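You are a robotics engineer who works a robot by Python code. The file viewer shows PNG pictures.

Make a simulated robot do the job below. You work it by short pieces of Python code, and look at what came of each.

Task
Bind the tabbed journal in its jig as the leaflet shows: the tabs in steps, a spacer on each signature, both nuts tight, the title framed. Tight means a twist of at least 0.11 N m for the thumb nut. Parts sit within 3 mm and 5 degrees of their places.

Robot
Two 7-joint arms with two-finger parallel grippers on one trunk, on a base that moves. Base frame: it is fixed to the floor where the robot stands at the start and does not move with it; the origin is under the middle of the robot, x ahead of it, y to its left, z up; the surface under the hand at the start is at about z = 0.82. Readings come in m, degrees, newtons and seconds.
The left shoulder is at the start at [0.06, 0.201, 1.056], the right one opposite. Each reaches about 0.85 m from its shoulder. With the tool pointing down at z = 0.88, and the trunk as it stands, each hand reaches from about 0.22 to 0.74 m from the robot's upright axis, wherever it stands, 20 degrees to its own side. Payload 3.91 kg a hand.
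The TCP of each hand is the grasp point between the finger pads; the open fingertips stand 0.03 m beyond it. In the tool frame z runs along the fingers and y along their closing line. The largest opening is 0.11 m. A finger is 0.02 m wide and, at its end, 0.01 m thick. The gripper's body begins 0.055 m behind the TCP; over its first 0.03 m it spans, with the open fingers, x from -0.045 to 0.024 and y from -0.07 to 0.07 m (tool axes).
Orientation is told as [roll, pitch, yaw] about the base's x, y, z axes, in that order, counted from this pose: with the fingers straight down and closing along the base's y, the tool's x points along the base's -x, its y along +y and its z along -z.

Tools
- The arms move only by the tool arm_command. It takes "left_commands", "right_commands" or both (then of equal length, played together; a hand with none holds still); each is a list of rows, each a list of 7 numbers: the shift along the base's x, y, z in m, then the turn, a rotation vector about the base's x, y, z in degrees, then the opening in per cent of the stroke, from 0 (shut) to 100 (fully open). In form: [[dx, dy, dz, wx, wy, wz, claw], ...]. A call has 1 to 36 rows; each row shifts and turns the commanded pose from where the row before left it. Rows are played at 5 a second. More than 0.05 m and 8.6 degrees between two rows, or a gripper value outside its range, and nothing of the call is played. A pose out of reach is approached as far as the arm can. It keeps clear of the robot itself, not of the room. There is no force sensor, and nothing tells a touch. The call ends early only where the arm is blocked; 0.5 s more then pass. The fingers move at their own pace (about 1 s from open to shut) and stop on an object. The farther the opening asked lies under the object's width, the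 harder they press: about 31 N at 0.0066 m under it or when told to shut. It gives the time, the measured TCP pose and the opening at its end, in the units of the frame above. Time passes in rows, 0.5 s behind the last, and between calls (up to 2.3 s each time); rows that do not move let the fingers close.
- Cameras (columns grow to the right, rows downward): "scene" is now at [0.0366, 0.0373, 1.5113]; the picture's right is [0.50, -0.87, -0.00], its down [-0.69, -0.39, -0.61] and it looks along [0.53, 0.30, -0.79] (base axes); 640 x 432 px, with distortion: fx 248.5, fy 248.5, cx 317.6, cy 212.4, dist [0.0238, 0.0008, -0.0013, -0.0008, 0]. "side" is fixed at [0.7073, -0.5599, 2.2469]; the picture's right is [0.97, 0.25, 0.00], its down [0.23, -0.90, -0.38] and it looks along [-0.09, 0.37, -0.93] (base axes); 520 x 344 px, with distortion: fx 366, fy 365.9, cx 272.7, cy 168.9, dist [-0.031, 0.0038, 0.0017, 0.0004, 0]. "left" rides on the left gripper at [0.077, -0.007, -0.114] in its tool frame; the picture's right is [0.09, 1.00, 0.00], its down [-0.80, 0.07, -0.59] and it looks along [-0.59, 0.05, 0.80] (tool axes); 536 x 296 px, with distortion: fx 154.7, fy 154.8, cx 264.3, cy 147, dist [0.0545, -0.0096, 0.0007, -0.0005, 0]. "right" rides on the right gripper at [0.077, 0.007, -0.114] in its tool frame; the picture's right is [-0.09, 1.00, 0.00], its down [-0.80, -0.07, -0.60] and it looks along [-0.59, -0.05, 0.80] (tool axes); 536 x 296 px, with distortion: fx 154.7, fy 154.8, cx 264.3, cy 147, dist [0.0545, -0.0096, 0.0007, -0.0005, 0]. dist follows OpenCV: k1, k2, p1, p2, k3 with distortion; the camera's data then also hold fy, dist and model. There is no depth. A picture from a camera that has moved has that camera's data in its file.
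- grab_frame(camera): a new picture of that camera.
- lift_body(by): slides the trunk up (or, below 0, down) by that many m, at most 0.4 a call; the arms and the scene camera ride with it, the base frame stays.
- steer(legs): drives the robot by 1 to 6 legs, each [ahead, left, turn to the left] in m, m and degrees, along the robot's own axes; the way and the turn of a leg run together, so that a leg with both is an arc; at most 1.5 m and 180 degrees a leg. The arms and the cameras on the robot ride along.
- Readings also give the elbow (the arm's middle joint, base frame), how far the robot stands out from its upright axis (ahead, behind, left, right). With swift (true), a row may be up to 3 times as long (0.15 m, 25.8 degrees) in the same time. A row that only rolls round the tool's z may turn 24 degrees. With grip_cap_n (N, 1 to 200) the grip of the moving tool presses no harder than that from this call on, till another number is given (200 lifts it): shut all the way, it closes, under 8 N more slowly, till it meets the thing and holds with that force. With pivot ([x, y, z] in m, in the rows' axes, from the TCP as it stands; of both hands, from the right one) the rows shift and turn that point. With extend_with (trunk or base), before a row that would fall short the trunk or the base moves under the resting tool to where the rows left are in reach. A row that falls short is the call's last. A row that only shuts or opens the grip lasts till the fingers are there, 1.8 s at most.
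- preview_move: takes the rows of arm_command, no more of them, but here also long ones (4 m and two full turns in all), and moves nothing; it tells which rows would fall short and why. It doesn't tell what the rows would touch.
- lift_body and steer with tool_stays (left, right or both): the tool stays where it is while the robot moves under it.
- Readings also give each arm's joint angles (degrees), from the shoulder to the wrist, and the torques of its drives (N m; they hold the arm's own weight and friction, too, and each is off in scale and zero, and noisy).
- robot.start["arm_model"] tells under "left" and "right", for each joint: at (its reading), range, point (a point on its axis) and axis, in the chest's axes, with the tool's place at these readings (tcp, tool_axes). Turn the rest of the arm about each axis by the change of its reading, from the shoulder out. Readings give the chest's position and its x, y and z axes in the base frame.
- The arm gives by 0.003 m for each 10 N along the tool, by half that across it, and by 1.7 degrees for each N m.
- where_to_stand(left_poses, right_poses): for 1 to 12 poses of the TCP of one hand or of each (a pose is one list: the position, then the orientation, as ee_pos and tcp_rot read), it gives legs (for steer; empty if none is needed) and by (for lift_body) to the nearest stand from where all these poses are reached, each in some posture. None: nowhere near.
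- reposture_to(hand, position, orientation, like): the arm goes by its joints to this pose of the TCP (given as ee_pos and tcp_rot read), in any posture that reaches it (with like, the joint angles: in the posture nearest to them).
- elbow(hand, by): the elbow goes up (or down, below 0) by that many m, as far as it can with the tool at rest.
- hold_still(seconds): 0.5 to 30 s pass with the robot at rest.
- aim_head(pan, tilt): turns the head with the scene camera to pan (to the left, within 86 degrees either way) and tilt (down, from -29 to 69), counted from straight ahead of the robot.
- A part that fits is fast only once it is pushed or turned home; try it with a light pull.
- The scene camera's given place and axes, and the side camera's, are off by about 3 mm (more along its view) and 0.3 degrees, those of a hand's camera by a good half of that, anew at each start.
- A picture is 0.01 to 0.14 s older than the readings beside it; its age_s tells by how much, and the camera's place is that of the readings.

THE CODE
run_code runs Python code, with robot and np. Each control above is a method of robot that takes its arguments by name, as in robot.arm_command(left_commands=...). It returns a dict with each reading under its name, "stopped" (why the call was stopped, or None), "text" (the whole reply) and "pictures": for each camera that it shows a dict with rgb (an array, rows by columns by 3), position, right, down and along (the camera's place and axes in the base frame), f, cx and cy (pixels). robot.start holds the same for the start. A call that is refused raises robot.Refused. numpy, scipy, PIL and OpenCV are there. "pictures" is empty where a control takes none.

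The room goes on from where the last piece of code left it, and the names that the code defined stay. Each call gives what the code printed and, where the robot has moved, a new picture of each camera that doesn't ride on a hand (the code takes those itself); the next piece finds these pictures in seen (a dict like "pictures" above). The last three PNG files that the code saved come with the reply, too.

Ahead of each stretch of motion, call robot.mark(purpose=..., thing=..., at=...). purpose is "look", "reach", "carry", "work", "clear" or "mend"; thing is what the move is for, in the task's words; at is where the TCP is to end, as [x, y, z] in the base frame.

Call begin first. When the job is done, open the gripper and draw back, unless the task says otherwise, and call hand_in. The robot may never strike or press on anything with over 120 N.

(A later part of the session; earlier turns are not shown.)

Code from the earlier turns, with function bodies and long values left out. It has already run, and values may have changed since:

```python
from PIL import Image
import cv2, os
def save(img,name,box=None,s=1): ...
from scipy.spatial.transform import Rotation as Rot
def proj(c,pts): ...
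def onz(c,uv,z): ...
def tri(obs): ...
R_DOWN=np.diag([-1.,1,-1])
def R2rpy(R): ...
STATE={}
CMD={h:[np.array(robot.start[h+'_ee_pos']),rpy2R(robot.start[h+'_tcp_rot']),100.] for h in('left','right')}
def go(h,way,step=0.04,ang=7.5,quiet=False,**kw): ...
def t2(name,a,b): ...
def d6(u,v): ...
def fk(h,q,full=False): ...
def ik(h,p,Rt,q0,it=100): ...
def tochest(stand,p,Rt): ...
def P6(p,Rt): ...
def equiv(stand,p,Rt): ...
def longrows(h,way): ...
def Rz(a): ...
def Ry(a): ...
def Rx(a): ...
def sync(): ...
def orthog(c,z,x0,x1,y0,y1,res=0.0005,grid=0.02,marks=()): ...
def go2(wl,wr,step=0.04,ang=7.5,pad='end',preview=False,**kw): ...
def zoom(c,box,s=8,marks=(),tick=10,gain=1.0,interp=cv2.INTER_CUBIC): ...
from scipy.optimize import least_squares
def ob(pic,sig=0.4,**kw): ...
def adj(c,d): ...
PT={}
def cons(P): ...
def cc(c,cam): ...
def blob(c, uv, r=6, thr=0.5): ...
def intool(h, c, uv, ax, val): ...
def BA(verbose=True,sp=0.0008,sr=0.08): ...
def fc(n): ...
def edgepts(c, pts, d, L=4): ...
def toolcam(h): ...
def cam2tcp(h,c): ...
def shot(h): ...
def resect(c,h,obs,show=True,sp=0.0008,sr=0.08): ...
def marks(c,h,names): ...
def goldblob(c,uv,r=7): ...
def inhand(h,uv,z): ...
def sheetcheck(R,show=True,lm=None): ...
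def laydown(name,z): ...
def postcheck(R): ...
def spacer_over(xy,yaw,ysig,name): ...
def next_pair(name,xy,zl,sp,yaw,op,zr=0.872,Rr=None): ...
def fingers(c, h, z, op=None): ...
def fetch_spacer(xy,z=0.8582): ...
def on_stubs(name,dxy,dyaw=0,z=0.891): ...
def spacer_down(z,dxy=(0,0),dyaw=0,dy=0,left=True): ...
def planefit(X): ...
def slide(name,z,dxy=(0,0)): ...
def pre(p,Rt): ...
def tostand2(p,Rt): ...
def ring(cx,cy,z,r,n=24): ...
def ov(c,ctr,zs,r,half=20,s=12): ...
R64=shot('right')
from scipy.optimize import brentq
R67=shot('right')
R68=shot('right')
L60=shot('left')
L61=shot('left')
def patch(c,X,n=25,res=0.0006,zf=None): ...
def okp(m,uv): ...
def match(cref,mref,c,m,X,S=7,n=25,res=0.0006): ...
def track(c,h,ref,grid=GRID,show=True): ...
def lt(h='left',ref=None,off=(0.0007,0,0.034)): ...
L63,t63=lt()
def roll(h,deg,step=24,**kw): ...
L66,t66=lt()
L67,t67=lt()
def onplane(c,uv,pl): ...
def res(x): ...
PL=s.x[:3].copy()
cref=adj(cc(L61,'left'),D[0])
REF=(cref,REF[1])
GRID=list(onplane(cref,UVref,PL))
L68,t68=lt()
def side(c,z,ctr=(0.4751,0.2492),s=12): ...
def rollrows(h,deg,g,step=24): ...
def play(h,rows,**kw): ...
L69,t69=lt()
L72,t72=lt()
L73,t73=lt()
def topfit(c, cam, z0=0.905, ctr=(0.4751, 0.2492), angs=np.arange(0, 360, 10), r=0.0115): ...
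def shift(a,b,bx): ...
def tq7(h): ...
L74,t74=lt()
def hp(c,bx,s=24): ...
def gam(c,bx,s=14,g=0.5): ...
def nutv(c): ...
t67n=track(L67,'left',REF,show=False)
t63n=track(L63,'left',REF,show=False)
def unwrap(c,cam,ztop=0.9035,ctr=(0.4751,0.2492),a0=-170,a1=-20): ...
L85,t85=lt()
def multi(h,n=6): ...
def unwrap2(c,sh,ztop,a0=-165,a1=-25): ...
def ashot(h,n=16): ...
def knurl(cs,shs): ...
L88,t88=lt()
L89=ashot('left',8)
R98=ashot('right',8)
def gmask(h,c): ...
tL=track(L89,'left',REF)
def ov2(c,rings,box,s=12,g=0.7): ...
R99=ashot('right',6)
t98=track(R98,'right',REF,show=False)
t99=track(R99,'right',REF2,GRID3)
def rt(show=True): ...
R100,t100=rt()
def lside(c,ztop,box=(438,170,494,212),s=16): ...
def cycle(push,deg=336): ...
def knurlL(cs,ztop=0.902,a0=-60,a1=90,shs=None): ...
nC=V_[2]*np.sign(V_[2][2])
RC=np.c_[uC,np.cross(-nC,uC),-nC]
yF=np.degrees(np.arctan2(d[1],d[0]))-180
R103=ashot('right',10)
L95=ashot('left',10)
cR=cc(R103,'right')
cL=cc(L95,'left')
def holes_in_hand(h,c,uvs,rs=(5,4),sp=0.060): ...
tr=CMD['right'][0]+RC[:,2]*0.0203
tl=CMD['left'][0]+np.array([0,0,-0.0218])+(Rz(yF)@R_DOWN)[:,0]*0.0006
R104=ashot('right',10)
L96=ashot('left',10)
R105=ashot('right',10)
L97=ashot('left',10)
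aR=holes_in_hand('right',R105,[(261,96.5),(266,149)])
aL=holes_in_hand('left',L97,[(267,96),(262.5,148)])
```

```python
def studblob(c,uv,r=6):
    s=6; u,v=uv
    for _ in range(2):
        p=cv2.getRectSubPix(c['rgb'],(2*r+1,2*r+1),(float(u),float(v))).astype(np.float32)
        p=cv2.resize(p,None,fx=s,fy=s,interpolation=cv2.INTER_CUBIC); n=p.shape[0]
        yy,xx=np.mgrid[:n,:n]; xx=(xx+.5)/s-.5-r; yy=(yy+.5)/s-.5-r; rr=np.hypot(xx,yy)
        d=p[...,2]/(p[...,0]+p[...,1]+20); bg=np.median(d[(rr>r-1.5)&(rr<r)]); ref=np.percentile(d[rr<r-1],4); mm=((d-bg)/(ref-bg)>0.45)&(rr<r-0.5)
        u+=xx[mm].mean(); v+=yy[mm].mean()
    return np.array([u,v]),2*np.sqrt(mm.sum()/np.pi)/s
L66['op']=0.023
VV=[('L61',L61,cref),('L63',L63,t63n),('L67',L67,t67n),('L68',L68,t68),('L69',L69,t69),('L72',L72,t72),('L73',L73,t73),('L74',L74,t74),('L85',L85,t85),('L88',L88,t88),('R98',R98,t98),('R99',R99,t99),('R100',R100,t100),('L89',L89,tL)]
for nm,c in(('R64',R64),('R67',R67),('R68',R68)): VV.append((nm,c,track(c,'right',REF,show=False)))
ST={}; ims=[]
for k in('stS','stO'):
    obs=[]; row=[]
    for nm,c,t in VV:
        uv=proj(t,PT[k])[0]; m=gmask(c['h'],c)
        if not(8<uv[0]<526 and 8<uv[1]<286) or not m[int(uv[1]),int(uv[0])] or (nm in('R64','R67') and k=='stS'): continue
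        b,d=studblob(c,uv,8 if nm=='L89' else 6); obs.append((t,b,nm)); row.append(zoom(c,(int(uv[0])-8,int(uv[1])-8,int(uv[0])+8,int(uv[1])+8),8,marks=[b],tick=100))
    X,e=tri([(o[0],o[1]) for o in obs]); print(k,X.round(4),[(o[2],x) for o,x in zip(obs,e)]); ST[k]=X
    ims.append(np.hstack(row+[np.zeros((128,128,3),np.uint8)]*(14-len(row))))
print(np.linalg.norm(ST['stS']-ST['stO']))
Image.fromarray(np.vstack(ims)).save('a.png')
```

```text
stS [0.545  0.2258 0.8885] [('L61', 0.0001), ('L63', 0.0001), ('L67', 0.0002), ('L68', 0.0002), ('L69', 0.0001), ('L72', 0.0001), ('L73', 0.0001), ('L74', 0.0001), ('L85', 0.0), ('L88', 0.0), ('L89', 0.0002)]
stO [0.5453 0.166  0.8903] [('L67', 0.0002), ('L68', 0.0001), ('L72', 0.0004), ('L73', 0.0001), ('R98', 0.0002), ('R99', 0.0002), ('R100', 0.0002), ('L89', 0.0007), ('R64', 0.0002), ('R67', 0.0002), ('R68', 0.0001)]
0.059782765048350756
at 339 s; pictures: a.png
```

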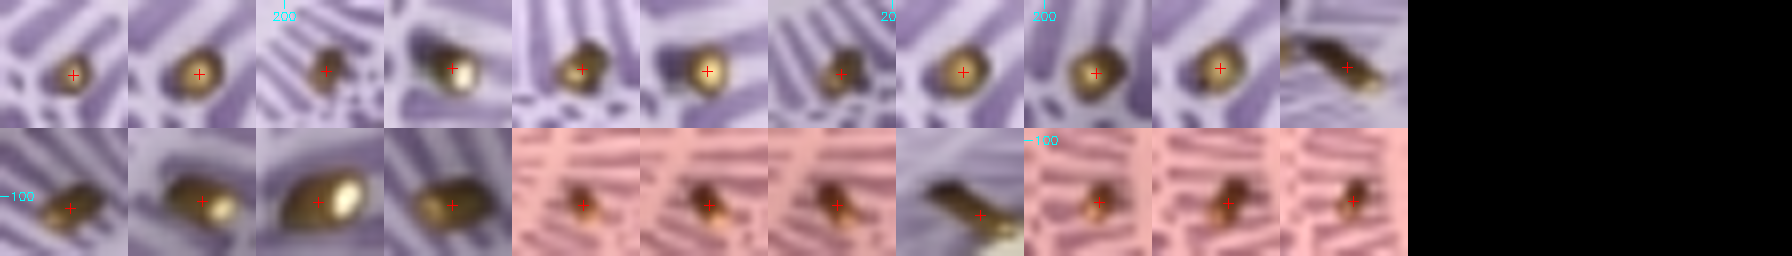

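```python
nCov=np.array([-PL[1],-PL[2],1]); nCov/=np.linalg.norm(nCov); uS=ST['stS']-ST['stO']; uS-=nCov*(uS@nCov); uS/=np.linalg.norm(uS)
RP=np.c_[-uS,np.cross(-nCov,-uS),-nCov]; RF=np.c_[uS,np.cross(-nCov,uS),-nCov]; print(R2rpy(RP),R2rpy(RF))
Smid=(ST['stS']+ST['stO'])/2; Stop=Smid+nCov*0.004; Sbase=Smid-nCov*0.004
CM=np.array([-0.0021,-0.00035,0.0256])
tgt=Stop+nCov*0.007-RP@CM; print(tgt)
offR=np.array([0.0,0.002,0.0005])
wr=[([0.478,0.066,0.935],Rz(-43)@R_DOWN,None),([0.52,0.14,0.948],Rz(45)@R_DOWN,None),(tgt+offR+nCov*0.013,RP,None),(tgt+offR,None,None,2)]
wl=[([0.605,0.445,0.935],Rz(-100)@R_DOWN,None,4),([0.58,0.40,0.95],RF,None,4)]
go2(wl,wr)
R106=ashot('right',8)
tR=track(R106,'right',REF,GRID); p,Rt=cam2tcp('right',tR); a=np.array([[0.0279,-0.0003,0.0256],[-0.0321,-0.0004,0.0256]]); W=p+a@Rt.T
for w,k in zip(W,('stO','stS')):
    d=ST[k]-w; print(k,(d-nCov*(d@nCov)).round(4),round(d@nCov,4))
save(R106,'b.png',s=2); Image.fromarray(np.hstack([zoom(R106,(248,84,274,110),20,gain=1.3,tick=5,marks=[proj(tR,ST['stO']+nCov*0.003)[0]]),zoom(R106,(253,136,279,162),20,gain=1.1,tick=5,marks=[proj(tR,ST['stS']+nCov*0.003)[0]])])).save('a.png')
```

```text
[-0.1041  1.8089 90.298 ] [  0.1041  -1.8089 -89.702 ]
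[0.5448 0.195  0.926 ]
left [0.5787 0.4016 0.9479] rot [0.0, -1.9, -89.8] op 0.0333 q [-21.1, 33.8, -11.4, 99.2, -14.6, 51.9, -68.8] tq [-3.29, -10.08, 2.04, -4.6, 0.05, -0.07, -0.09] err mm [-1.3  1.6 -2.1] deg [-0.09  0.1  -0.1 ] t 344.5
right [0.544  0.1959 0.9266] rot [0.0, 1.5, 90.0] op 0.0331 q [-16.2, 37.5, 7.9, 104.0, -31.9, 52.1, -44.6] tq [-5.03, -12.44, 2.52, -4.37, -0.11, -0.01, 0.05] err mm [-0.8 -1.1  0.1] deg [ 0.31  0.1  -0.3 ] t 344.5
track 24 rms 0.07 [0.5439 0.194  0.9255] [-0.27  1.56 90.63]
stO [ 0.0006  0.0009 -0.    ] -0.0103
stS [ 0.0009  0.0007 -0.    ] -0.0105
at 345 s; pictures: scene, side, b.png, a.png
```

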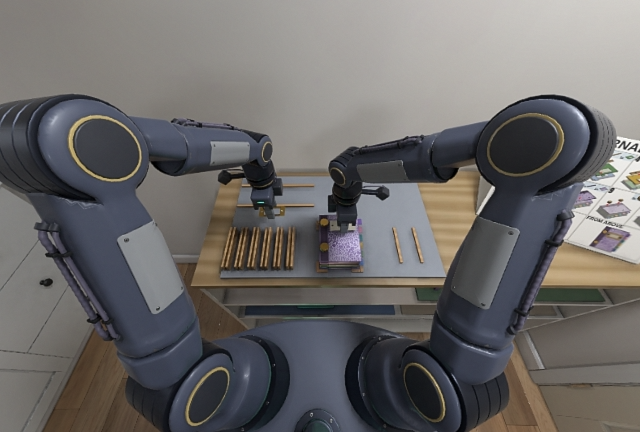

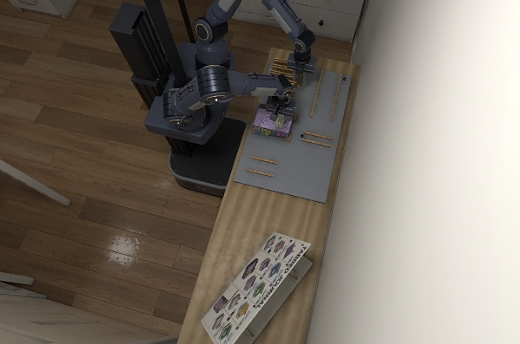

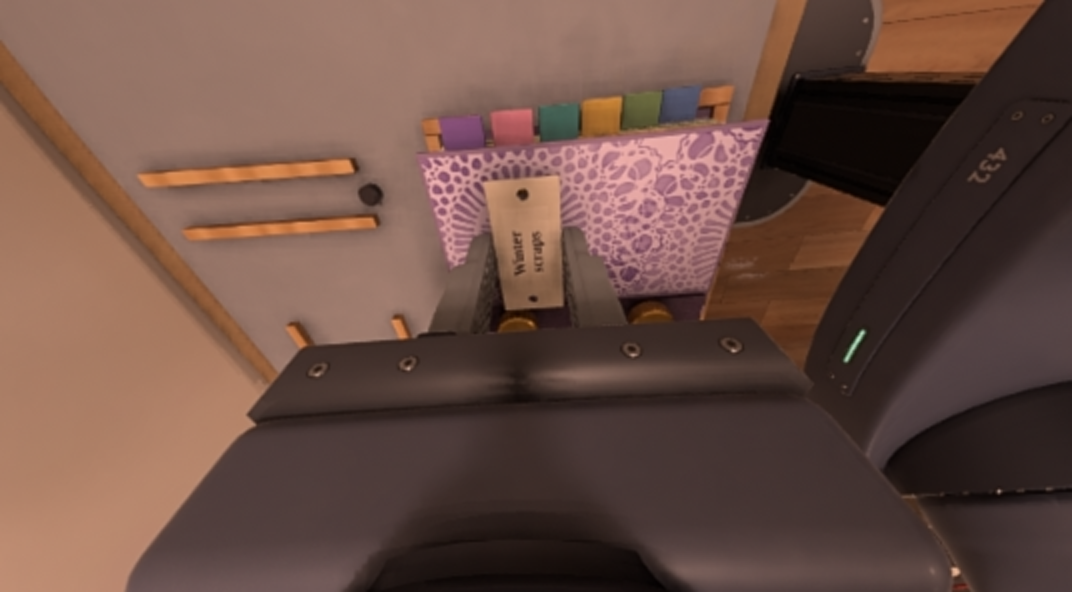

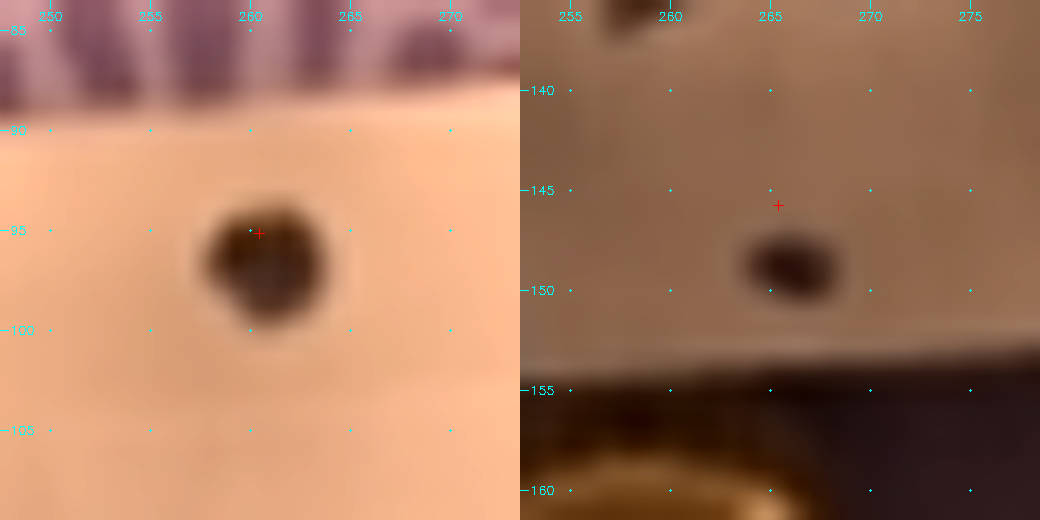

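```python
def chk(h,a,order,ref=None,grid=None,n=8):
    c=ashot(h,n); t=track(c,h,ref or REF,grid or GRID); p,Rt=cam2tcp(h,t); W=p+a@Rt.T; E=[]
    for w,k in zip(W,order):
        d=ST[k]+nCov*0.004-w; E.append(d); print(' ',k,'shift',((d-nCov*(d@nCov))*1000).round(2)[:2],'stud tip above part top',round(d@nCov*1000,1))
    return c,t,np.array(E)
aCard=a.copy()
go('right',[(CMD['right'][0]+[0.0008,0.0008,0]-nCov*0.0046,Rz(-0.25)@CMD['right'][1],None,2)])
R107,tR,E=chk('right',aCard,('stO','stS'))
Image.fromarray(np.hstack([zoom(R107,(248,84,274,110),20,gain=1.5,tick=5,marks=[proj(tR,ST['stO']+nCov*0.003)[0]]),zoom(R107,(253,136,279,162),20,gain=1.5,tick=5,marks=[proj(tR,ST['stS']+nCov*0.003)[0]])])).save('a.png')
```

```text
right [0.5455 0.1963 0.9206] rot [0.0, 1.5, 90.0] op 0.0331 q [-16.3, 38.2, 7.7, 104.0, -32.2, 51.4, -44.3] tq [-5.25, -12.75, 2.18, -4.42, -0.08, -0.02, 0.06] err mm [-0.1 -1.3 -1.4] deg [ 0.31  0.1  -0.05] t 345.2
track 26 rms 0.07 [0.5452 0.1944 0.9213] [-0.21  1.54 90.6 ]
  stO shift [-0.58  0.36] stud tip above part top -2.2
  stS shift [-0.35  0.15] stud tip above part top -2.4
at 345 s; pictures: scene, side, a.png
```

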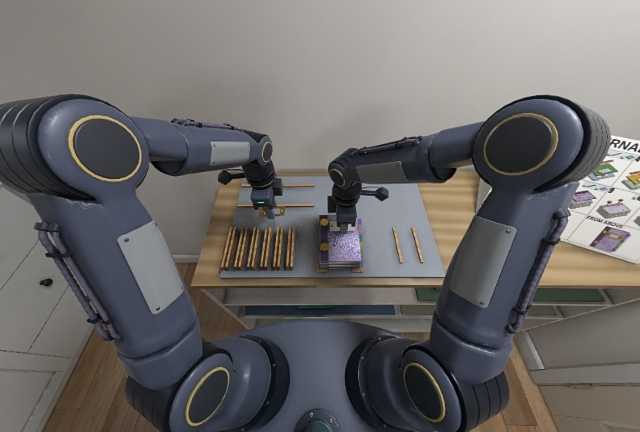

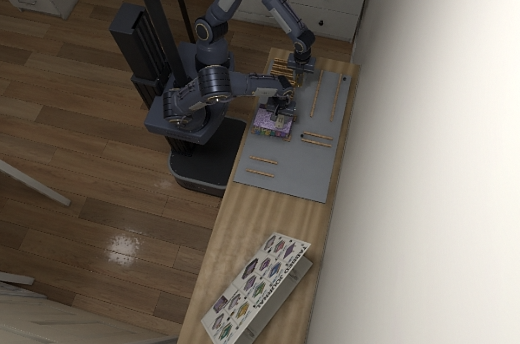

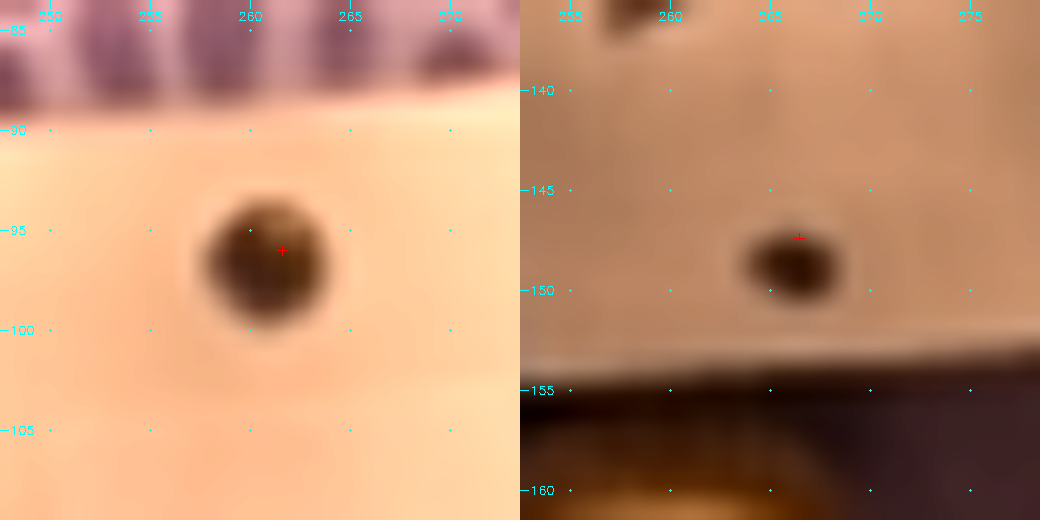

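```python
go('right',[(CMD['right'][0]+[-0.0003,0.0003,0]-nCov*0.0035,Rz(-0.15)@CMD['right'][1],None,2)])
R108,tR,E=chk('right',aCard,('stO','stS'))
Image.fromarray(np.hstack([zoom(R108,(248,84,274,110),20,gain=1.5,tick=5,marks=[proj(tR,ST['stO']+nCov*0.003)[0]]),zoom(R108,(253,136,279,162),20,gain=1.5,tick=5,marks=[proj(tR,ST['stS']+nCov*0.003)[0]])])).save('a.png')
```

```text
right [0.5444 0.197  0.9183] rot [0.0, 1.5, 90.0] op 0.0331 q [-16.3, 38.6, 7.5, 104.1, -32.4, 50.9, -44.2] tq [-4.82, -11.78, 2.43, -4.22, -0.04, -0.12, 0.04] err mm [-0.9 -0.8 -0.2] deg [0.31 0.1  0.1 ] t 346.1
track 26 rms 0.07 [0.5448 0.1951 0.9174] [-0.25  1.56 90.62]
  stO shift [-0.16 -0.45] stud tip above part top 1.8
  stS shift [ 0.08 -0.66] stud tip above part top 1.6
at 346 s; pictures: scene, side, a.png
```

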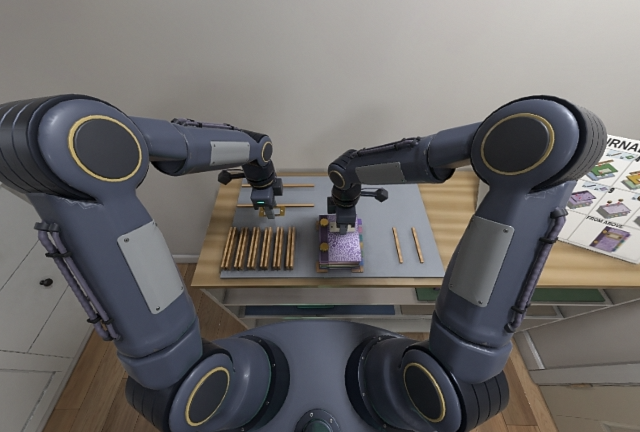

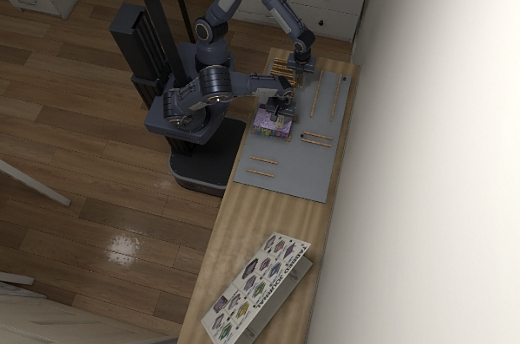

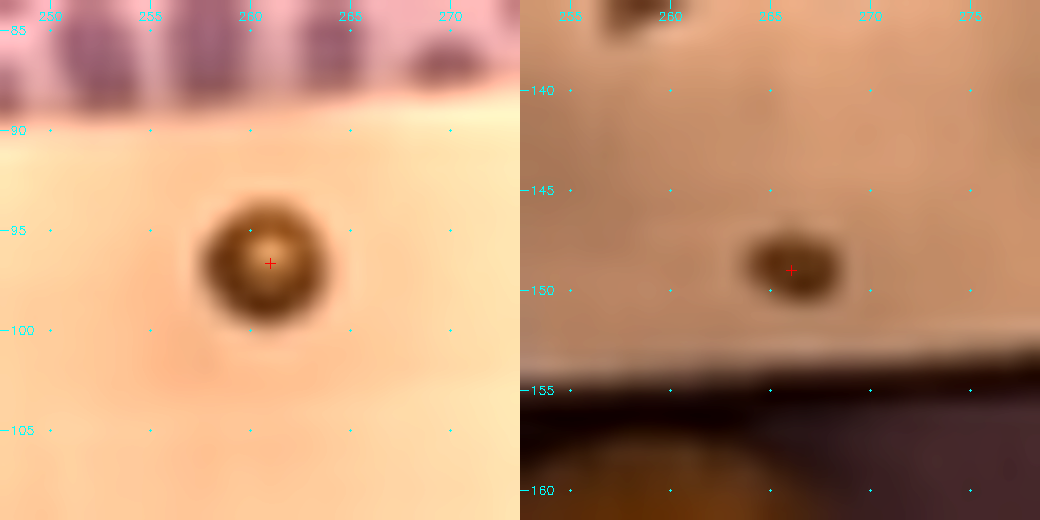

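```python
go('right',[(CMD['right'][0]+[0,-0.0004,0]-nCov*0.002,None,None,1)])
R109,tR,E=chk('right',aCard,('stO','stS'),n=4)
robot.mark(purpose="clear",thing="title card",at=[0.56,0.17,0.945])
go('right',[(None,None,38,1),(CMD['right'][0]+nCov*0.02,None,None,1),([0.565,0.182,0.95],Rz(90)@R_DOWN,34,1)])
R110=ashot('right',8); tR=track(R110,'right',REF,GRID)
save(R110,'b.png',s=2)
Image.fromarray(np.hstack([zoom(R109,(240,80,290,160),10,gain=1.2),zoom(R110,(250,75,300,155),10,gain=1.2,marks=proj(tR,[ST['stO']-nCov*0.003,ST['stS']-nCov*0.003]))])).save('a.png')
```

```text
right [0.5443 0.1975 0.9164] rot [-0.1, 1.4, 90.1] op 0.0331 q [-16.2, 38.8, 7.4, 104.2, -32.5, 50.6, -44.1] tq [-5.1, -12.07, 2.35, -4.31, -0.07, 0.01, 0.05] err mm [-1.   0.2 -0.1] deg [0.41 0.   0.2 ] t 346.6
track 26 rms 0.07 [0.5447 0.195  0.916 ] [-0.26  1.5  90.61]
  stO shift [-0.08 -0.41] stud tip above part top 3.2
  stS shift [ 0.14 -0.63] stud tip above part top 2.9
right [0.5639 0.1792 0.9481] rot [0.1, 0.1, 90.0] op 0.0373 q [-13.0, 35.6, 9.1, 100.1, -29.5, 55.9, -50.3] tq [-5.4, -13.02, 3.02, -5.16, 0.06, 0.13, 0.03] err mm [-1.1 -2.8 -1.9] deg [-0.1  0.1 -0. ] t 348.3
track 30 rms 0.08 [0.5639 0.1787 0.9472] [-0.18  0.16 90.6 ]
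at 348 s; pictures: scene, side, b.png, a.png
```

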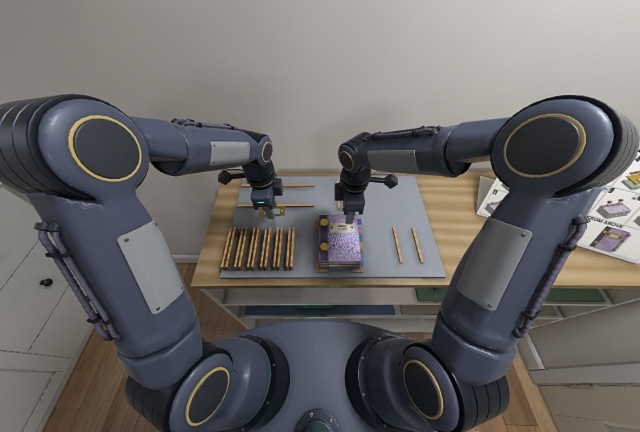

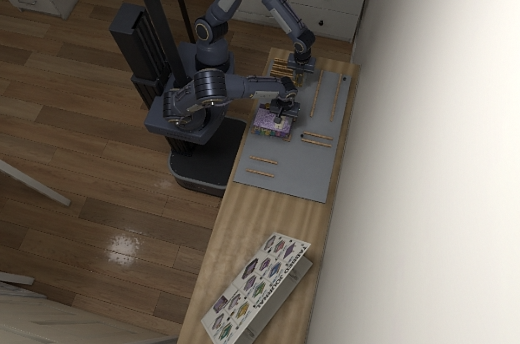

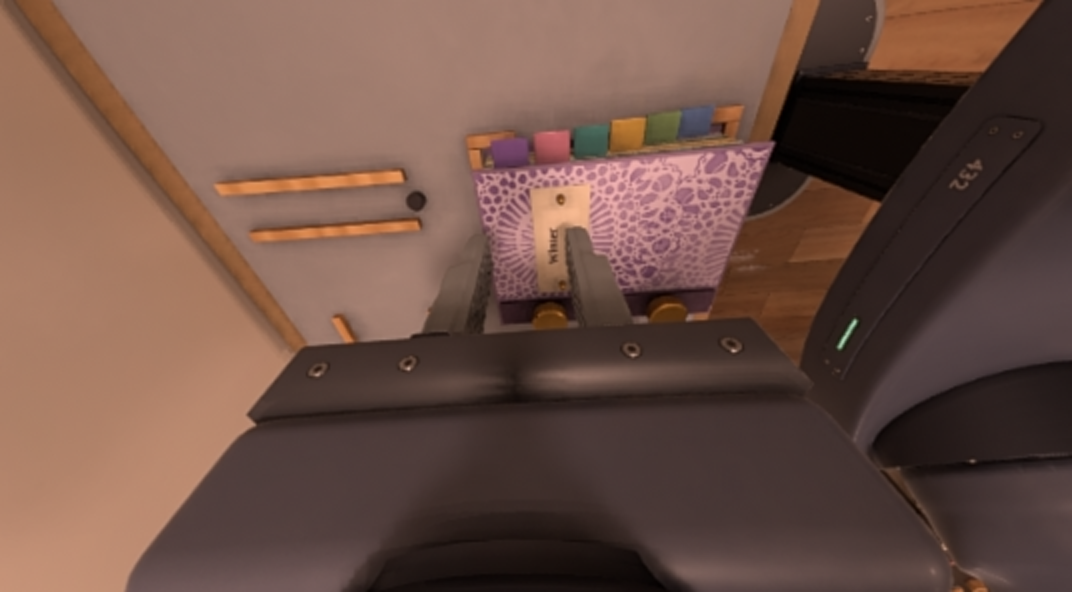

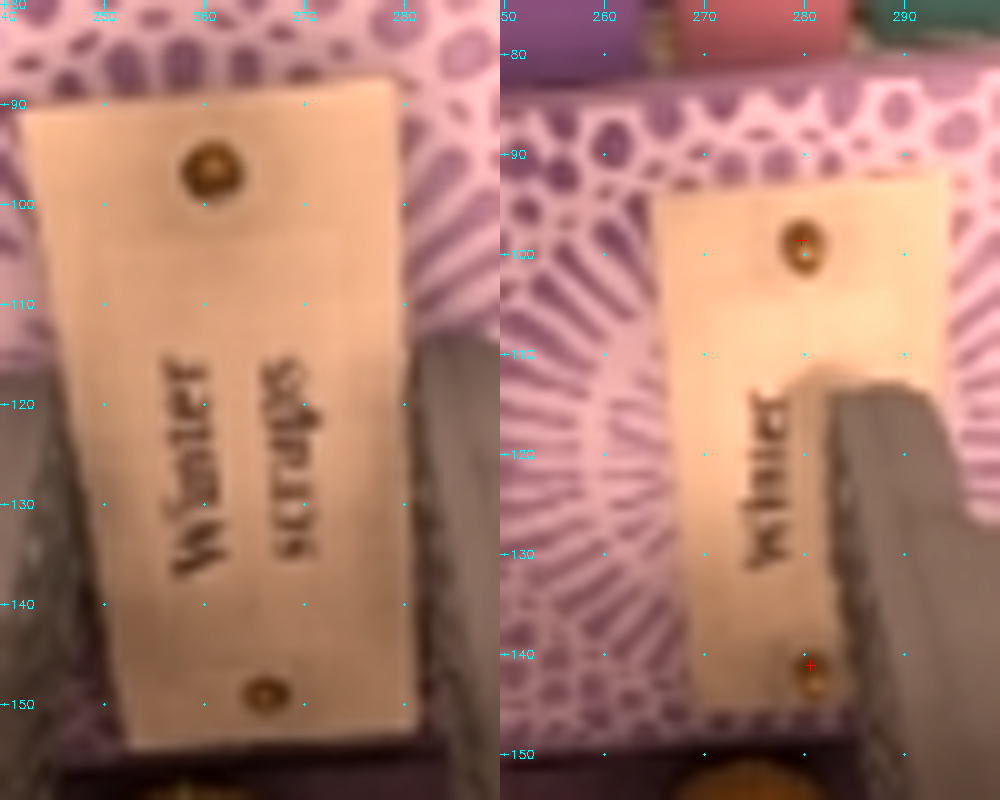

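```python
t106=track(R106,'right',REF,GRID,show=False)
ims=[]
for c,t in((R110,tR),(R106,t106),(R99,t99),(R98,t98)):
    ims.append(ov(t|{'rgb':(255*(c['rgb']/255.)**0.7).astype(np.uint8)},PT['capR'],(0.839,0.8292),0.007,half=16,s=14))
Image.fromarray(np.hstack(ims)).save('a.png')
Image.fromarray(np.hstack([zoom(L60,(45,75,95,110),14,gain=1.5,tick=5),zoom(R106,(160,72,210,107),14,gain=1.5,tick=5)])).save('b.png')
print(onz(tR,[(201,85),(202,91),(208,110),(210,115)],0.8375))
```

```text
[[0.6498 0.1571 0.8375]
 [0.6511 0.165  0.8375]
 [0.6513 0.1932 0.8375]
 [0.6507 0.2014 0.8375]]
at 348 s; pictures: a.png, b.png
```

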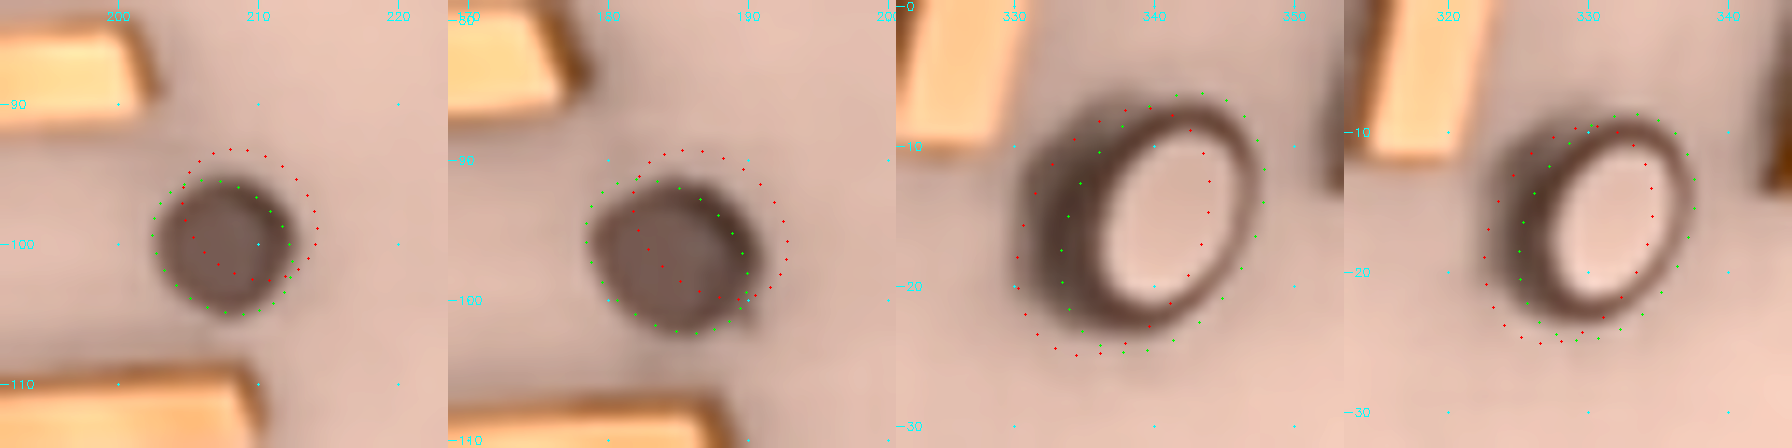

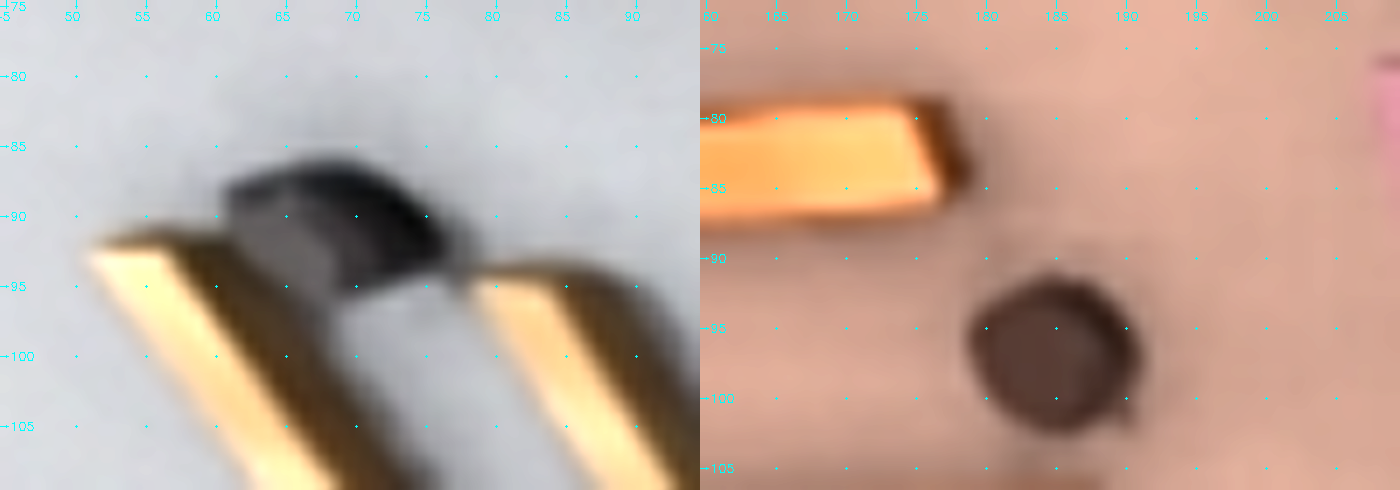

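```python
def outline(c,uv,rmax=12,n=36):
    im=c['rgb'].astype(np.float32).mean(2); out=[]
    for a in np.linspace(0,2*np.pi,n,endpoint=False):
        t=np.arange(2,rmax,0.1); xy=(np.array(uv)+t[:,None]*[np.cos(a),np.sin(a)]).astype(np.float32)
        if xy.min()<0: continue
        v=cv2.remap(im,xy[:,:1].copy(),xy[:,1:].copy(),cv2.INTER_CUBIC)[:,0]; g=v[6:]-v[:-6]; g[np.arange(len(g))<v[3:-3].argmin()]=0; i=g.argmax(); out.append(xy[3+i])
    return np.array(out)
def hulld(cam,x,pts):
    H=cv2.convexHull(np.vstack([proj(cam,ring(x[0],x[1],z,x[4],48)) for z in x[2:4]]).astype(np.float32))
    return np.array([cv2.pointPolygonTest(H,(float(u),float(v)),True) for u,v in pts])
c60=cc(L60,'left')
VW=[(tR,outline(R110,(207.7,100.2),8)),(t106,outline(R106,(185,97),9)),(t99,outline(R99,(338.8,15.3),12)),(t98,outline(R98,(330.5,16.3),10)),(c60,outline(L60,(68.5,90.5),10))]
VW[4]=(c60,np.array([q for q in VW[4][1] if q[1]<94 and not(q[0]<66 and q[1]>90)]))
def f(x):
    r=[hulld(cam,x[:5],pts-x[5+2*i:7+2*i])/0.3 for i,(cam,pts) in enumerate(VW)]
    return np.r_[np.concatenate(r),x[5:]/0.5]
s=least_squares(f,np.r_[0.647,0.178,0.838,0.830,0.007,np.zeros(10)],x_scale=np.r_[[0.001]*5,np.ones(10)],diff_step=None,jac=lambda x:np.array([(f(x+np.eye(15)[i]*(2e-5 if i<5 else 0.02))-f(x))/(2e-5 if i<5 else 0.02) for i in range(15)]).T,loss='soft_l1')
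print(s.x.round(4),np.sqrt((s.fun**2).mean())); CAP=s.x[:5]
```

```text
[ 0.6476  0.1787  0.8394  0.8318  0.0064 -0.1011  0.0736 -0.0282  0.1034
  0.213   0.4447  0.5568  0.2781  1.6857 -0.1349] 2.4726991350981957
at 348 s; pictures: none, as the robot has not moved
```

```python
robot.mark(purpose="reach",thing="cap",at=[0.6476,0.1787,0.8625])
go('right',[([0.635,0.1805,0.935],None,24),([0.6484,0.1808,0.90],None,22,1),([0.6484,0.1808,0.880],None,22,1)])
R111=ashot('right',8); cR=cc(R111,'right')
Image.fromarray(ov2(cR,[(CAP,0.8394,0.0064),(CAP,0.832,0.0064)],(235,90,295,140),16,g=0.6)).save('a.png'); print(cam2tcp('right',cR)[0])
```

```text
right [0.6471 0.1791 0.8791] rot [0.0, 0.1, 90.2] op 0.0284 q [-9.2, 52.2, 7.1, 82.6, -31.3, 54.8, -56.1] tq [-5.94, -15.99, 2.99, -5.09, 0.1, 0.12, -0.03] err mm [-1.3 -1.7 -0.9] deg [-0.1 -0.   0.2] t 350.1
[0.6478 0.1791 0.8779]
at 350 s; pictures: scene, side, a.png
```

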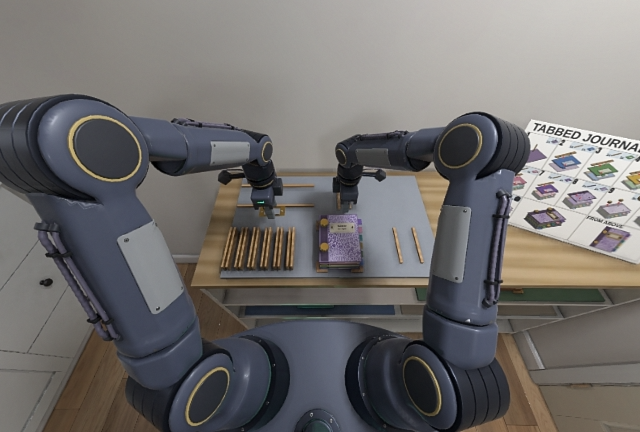

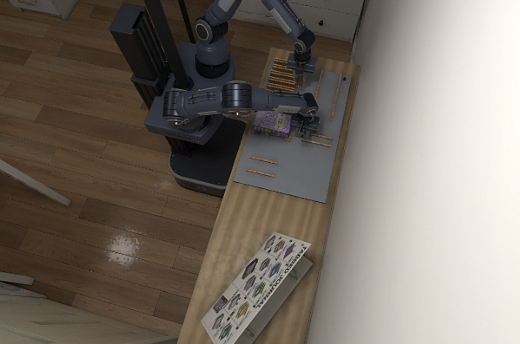

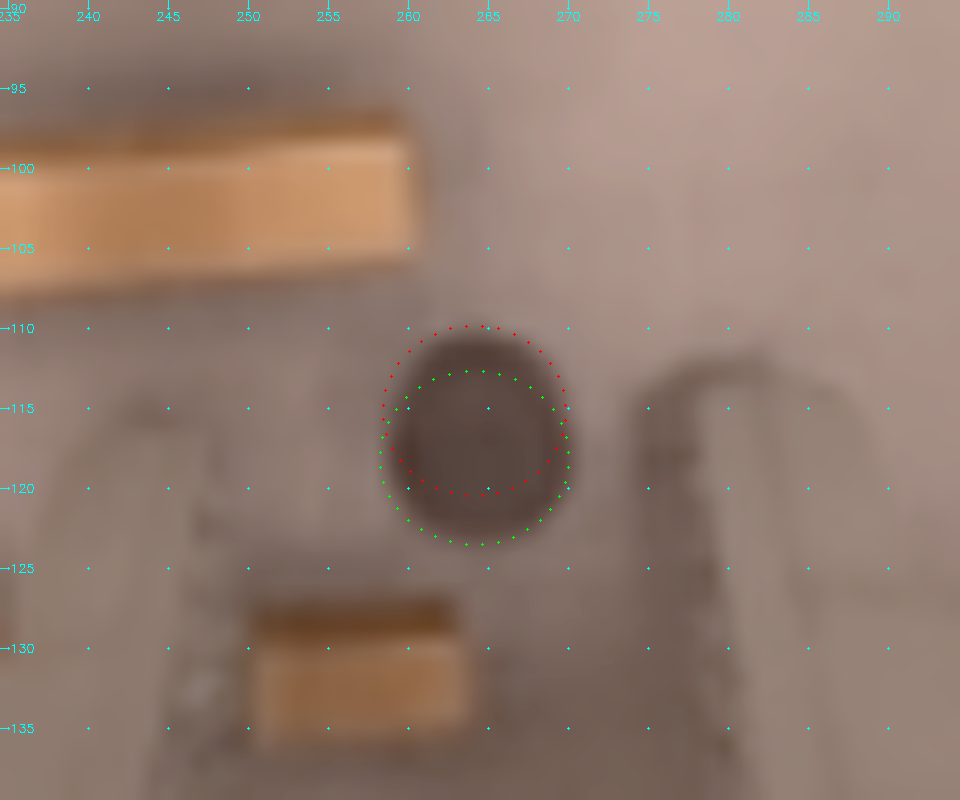

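```python
go('right',[([0.6483,0.1806,0.8642],None,21,2),(None,None,0,1)],grip_cap_n=30)
R112=ashot('right',8)
print(STATE['right_opening'])
aFr=np.array([[0.0302,-0.0002,0.0284],[-0.0298,-0.0002,0.0284]])
if 0.010<STATE['right_opening']<0.015:
    tgt=Stop+nCov*0.008-RF@aFr.mean(0); print(tgt)
    robot.mark(purpose="carry",thing="title frame",at=[float(x) for x in tgt])
    offL=np.array([0.0,-0.0012,0.001])
    wr=[([0.648,0.178,0.90],None,None,2),([0.63,0.13,0.94],None,None,2),([0.58,0.05,0.95],None,None,3)]
    wl=[(None,None,None,2),([0.56,0.30,0.955],None,None,4),(tgt+offL+nCov*0.018,None,None,4),(tgt+offL,None,None,2)]
    go2(wl,wr)
    GRIDF=[X for X in GRID if abs(X[0]-0.545)>0.026]
    L98,tL,E=chk('left',aFr,('stS','stO'),grid=GRIDF)
    R113=ashot('right',8)
    save(L98,'b.png',s=2)
    Image.fromarray(np.hstack([zoom(L98,(240,80,295,160),10,gain=1.3,marks=proj(tL,[ST['stO']+nCov*0.003,ST['stS']+nCov*0.003])),zoom(R113,(244,105,284,145),20,gain=1.6)])).save('a.png')
```

```text
right [0.6486 0.1794 0.8632] rot [-0.1, 0.0, 90.2] op 0.0119 q [-9.0, 53.6, 6.5, 83.1, -32.1, 52.6, -55.5] tq [-6.17, -16.06, 2.84, -4.82, 0.03, 0.09, 0.0] err mm [ 0.3 -1.2 -1. ] deg [ 0.  -0.1  0.2] t 351.6
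0.0119
[0.5453 0.197  0.9298]
left [0.5457 0.1971 0.9297] rot [0.0, -1.9, -89.8] op 0.0333 q [-42.4, 50.0, -8.5, 89.2, -10.3, 52.3, -46.4] tq [-3.24, -12.57, 1.42, -4.86, 0.05, -0.07, -0.08] err mm [ 0.4  1.3 -1.1] deg [-0.09  0.1  -0.1 ] t 355.1
right [0.5813 0.049  0.9519] rot [0.2, -0.2, 90.2] op 0.0118 q [3.2, 29.3, 7.7, 99.5, -28.8, 56.4, -69.6] tq [-4.95, -12.37, 2.75, -5.07, -0.04, 0.03, 0.02] err mm [ 1.3 -1.   1.9] deg [0.2 0.2 0.2] t 355.1
track 25 rms 0.06 [0.5458 0.1966 0.9306] [ -0.05  -1.79 -89.28]
  stS shift [-0.22  0.33] stud tip above part top -8.8
  stO shift [-0.66  0.54] stud tip above part top -8.8
at 355 s; pictures: scene, side, b.png, a.png
```

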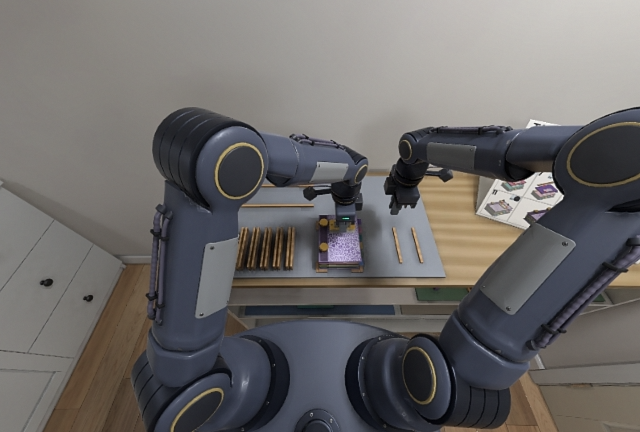

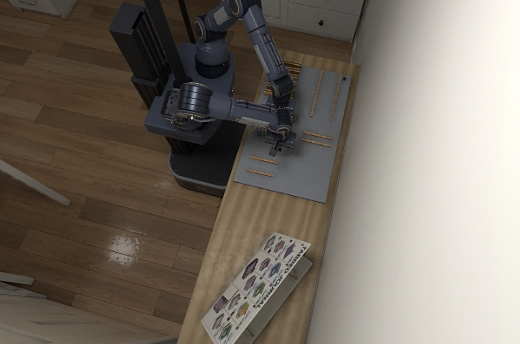

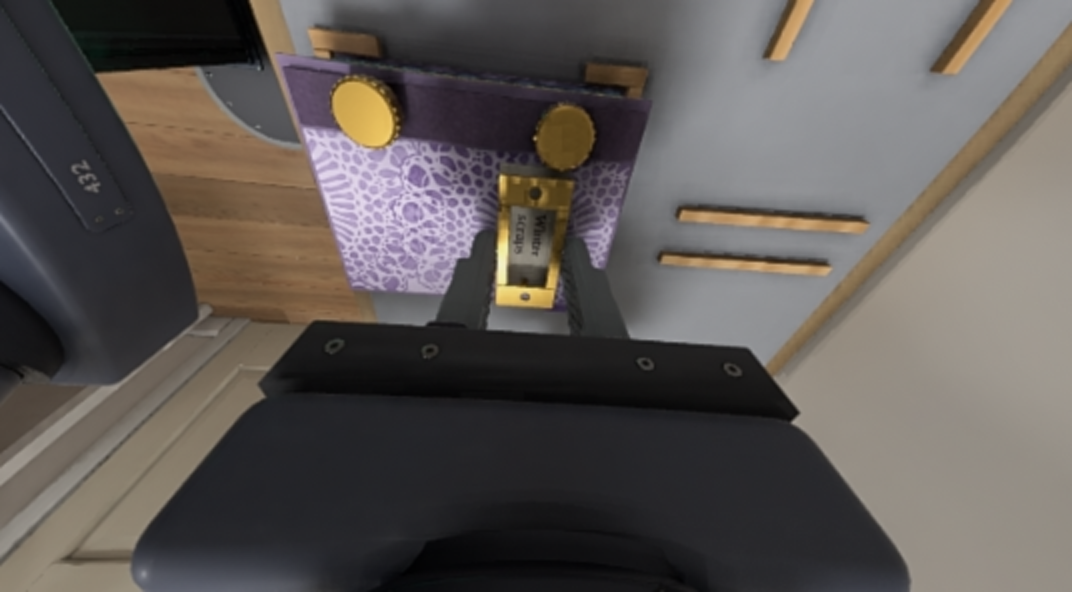

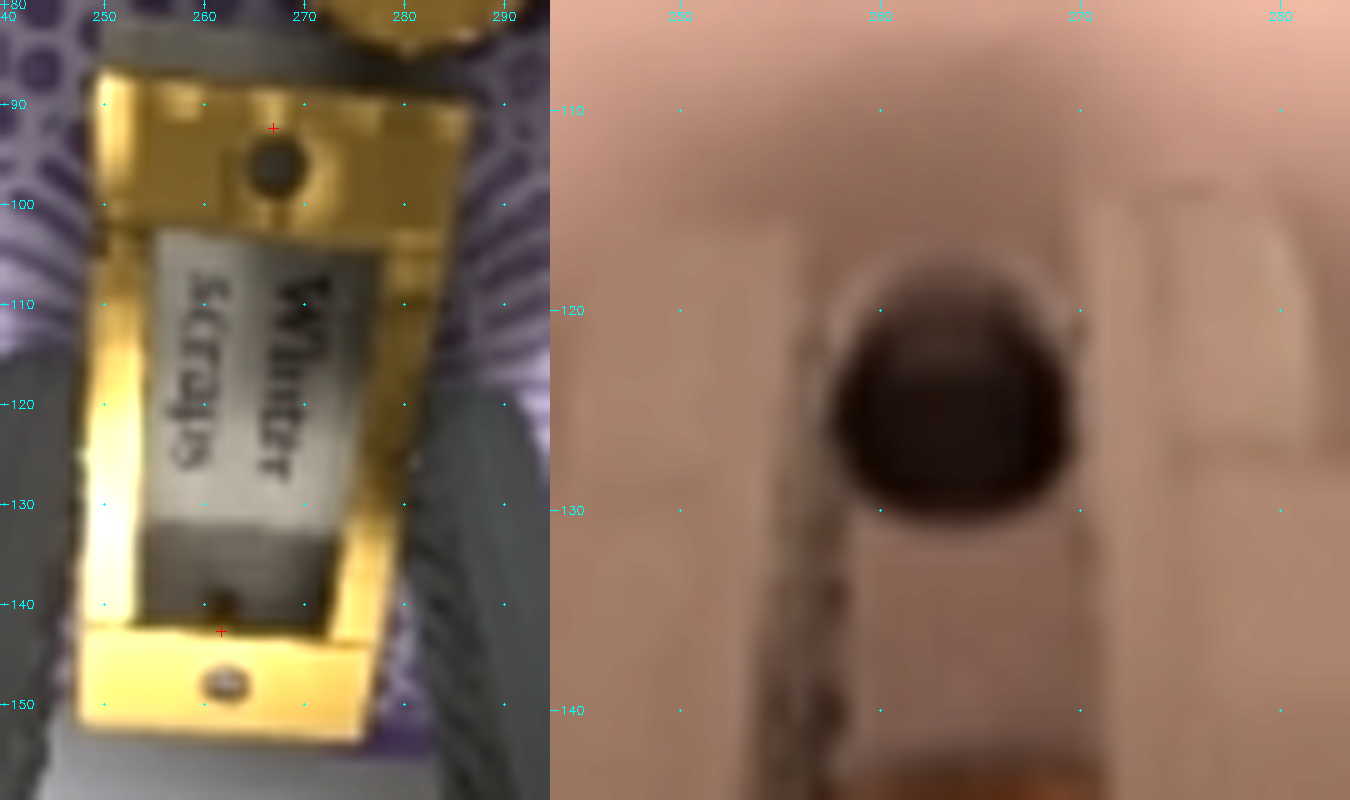

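```python
print(proj(toolcam('left'),aFr))
go('left',[(CMD['left'][0]+[-0.0004,0.0003,0]-nCov*0.0062,Rz(-0.4)@CMD['left'][1],None,2)])
L99,tL,E=chk('left',aFr,('stS','stO'),grid=GRIDF)
def hv(c,t,order,cs=((267,96),(262,148))):
    return np.hstack([zoom(c,(u-13,v-13,u+13,v+13),20,gain=1.4,tick=5,marks=[proj(t,ST[k]+nCov*0.003)[0]]) for (u,v),k in zip(cs,order)])
Image.fromarray(hv(L99,tL,('stS','stO'))).save('a.png')
```

```text
[[267.1912  96.0758]
 [262.0374 147.9289]]
left [0.545 0.198 0.923] rot [-0.1, -1.8, -90.5] op 0.0333 q [-42.1, 50.6, -8.4, 89.4, -10.5, 51.6, -46.8] tq [-3.14, -12.45, 1.75, -4.53, -0.03, -0.14, -0.1] err mm [ 0.1  2.1 -1.6] deg [ 0.01  0.2  -0.4 ] t 355.7
track 25 rms 0.08 [0.5458 0.1968 0.9248] [ -0.26  -1.76 -89.63]
  stS shift [-0.24 -0.09] stud tip above part top -3.0
  stO shift [-0.32  0.13] stud tip above part top -3.0
at 356 s; pictures: scene, side, a.png
```

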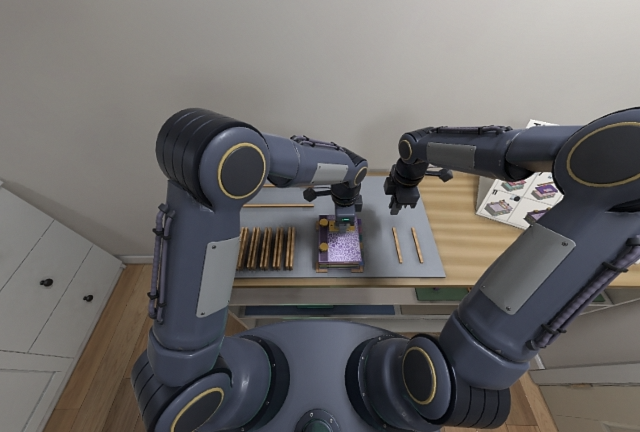

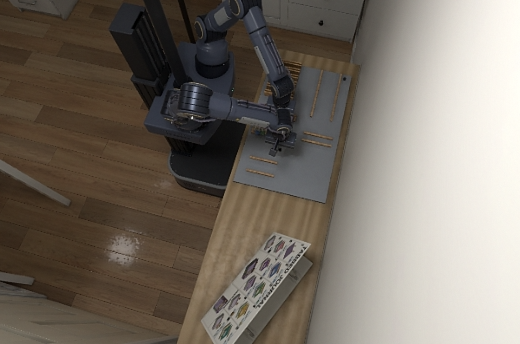

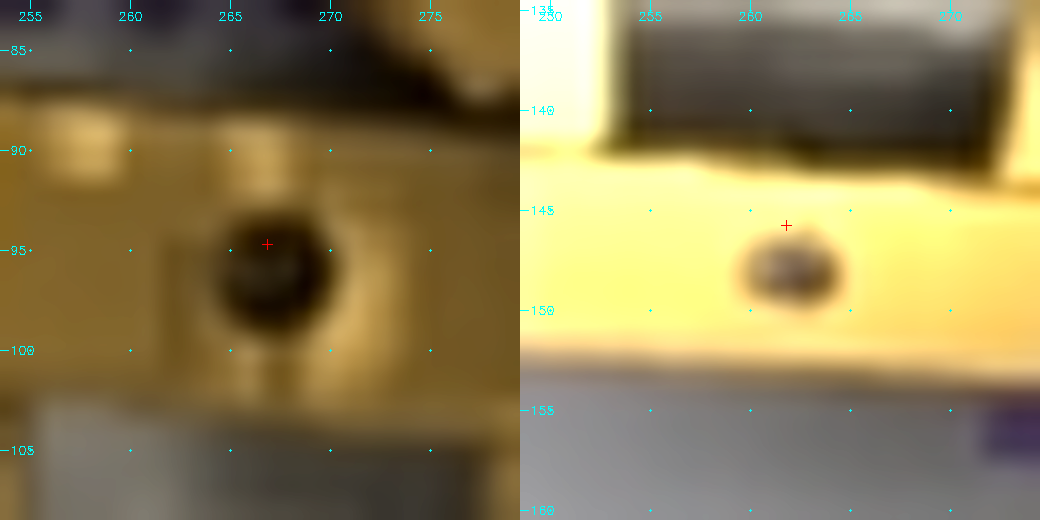

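```python
go('left',[(CMD['left'][0]+[-0.0002,-0.0001,0]-nCov*0.0048,None,None,2)])
L100,tL,E=chk('left',aFr,('stS','stO'),grid=GRIDF)
s1=shift(L99,L100,(250,84,290,106)); s2=shift(L99,L100,(247,140,278,155)); print(s1,s2)
im=hv(L100,tL,('stS','stO'))
if (E@nCov).min()>0.001 and abs(s1[0]).max()<0.35 and abs(s2[0]).max()<0.35:
    go('left',[(CMD['left'][0]+np.r_[np.clip(E.mean(0)[:2]-(E.mean(0)@nCov)*nCov[:2],-0.0004,0.0004)*0.6,0]-nCov*0.0036,None,None,2)])
    L101,tL,E=chk('left',aFr,('stS','stO'),grid=GRIDF); im=np.vstack([im,hv(L101,tL,('stS','stO'))])
Image.fromarray(im).save('a.png')
```

```text
left [0.5441 0.197  0.9183] rot [0.0, -1.8, -90.3] op 0.0333 q [-42.0, 51.1, -8.4, 89.8, -10.5, 50.7, -46.6] tq [-3.66, -12.93, 1.27, -4.47, 0.0, -0.14, -0.05] err mm [-0.6  1.4 -1.5] deg [ 0.01  0.1  -0.2 ] t 356.4
track 26 rms 0.06 [0.545  0.1962 0.9197] [ -0.14  -1.77 -89.82]
  stS shift [0.34 0.3 ] stud tip above part top 2.1
  stO shift [0.46 0.52] stud tip above part top 2.1
(array([-0.05,  0.19], dtype=float32), 0.907) (array([-0.05,  0.07], dtype=float32), 0.966)
left [0.5454 0.197  0.9147] rot [0.0, -1.8, -90.3] op 0.0333 q [-41.8, 51.5, -8.4, 89.8, -10.6, 50.2, -46.7] tq [-2.94, -12.45, 1.3, -4.8, -0.01, -0.04, -0.1] err mm [ 0.4  1.2 -1.5] deg [ 0.01  0.1  -0.2 ] t 357.1
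track 25 rms 0.07 [0.5453 0.1967 0.9161] [ -0.13  -1.73 -89.69]
  stS shift [ 0.12 -0.34] stud tip above part top 5.6
  stO shift [ 0.1  -0.13] stud tip above part top 5.7
at 357 s; pictures: scene, side, a.png
```

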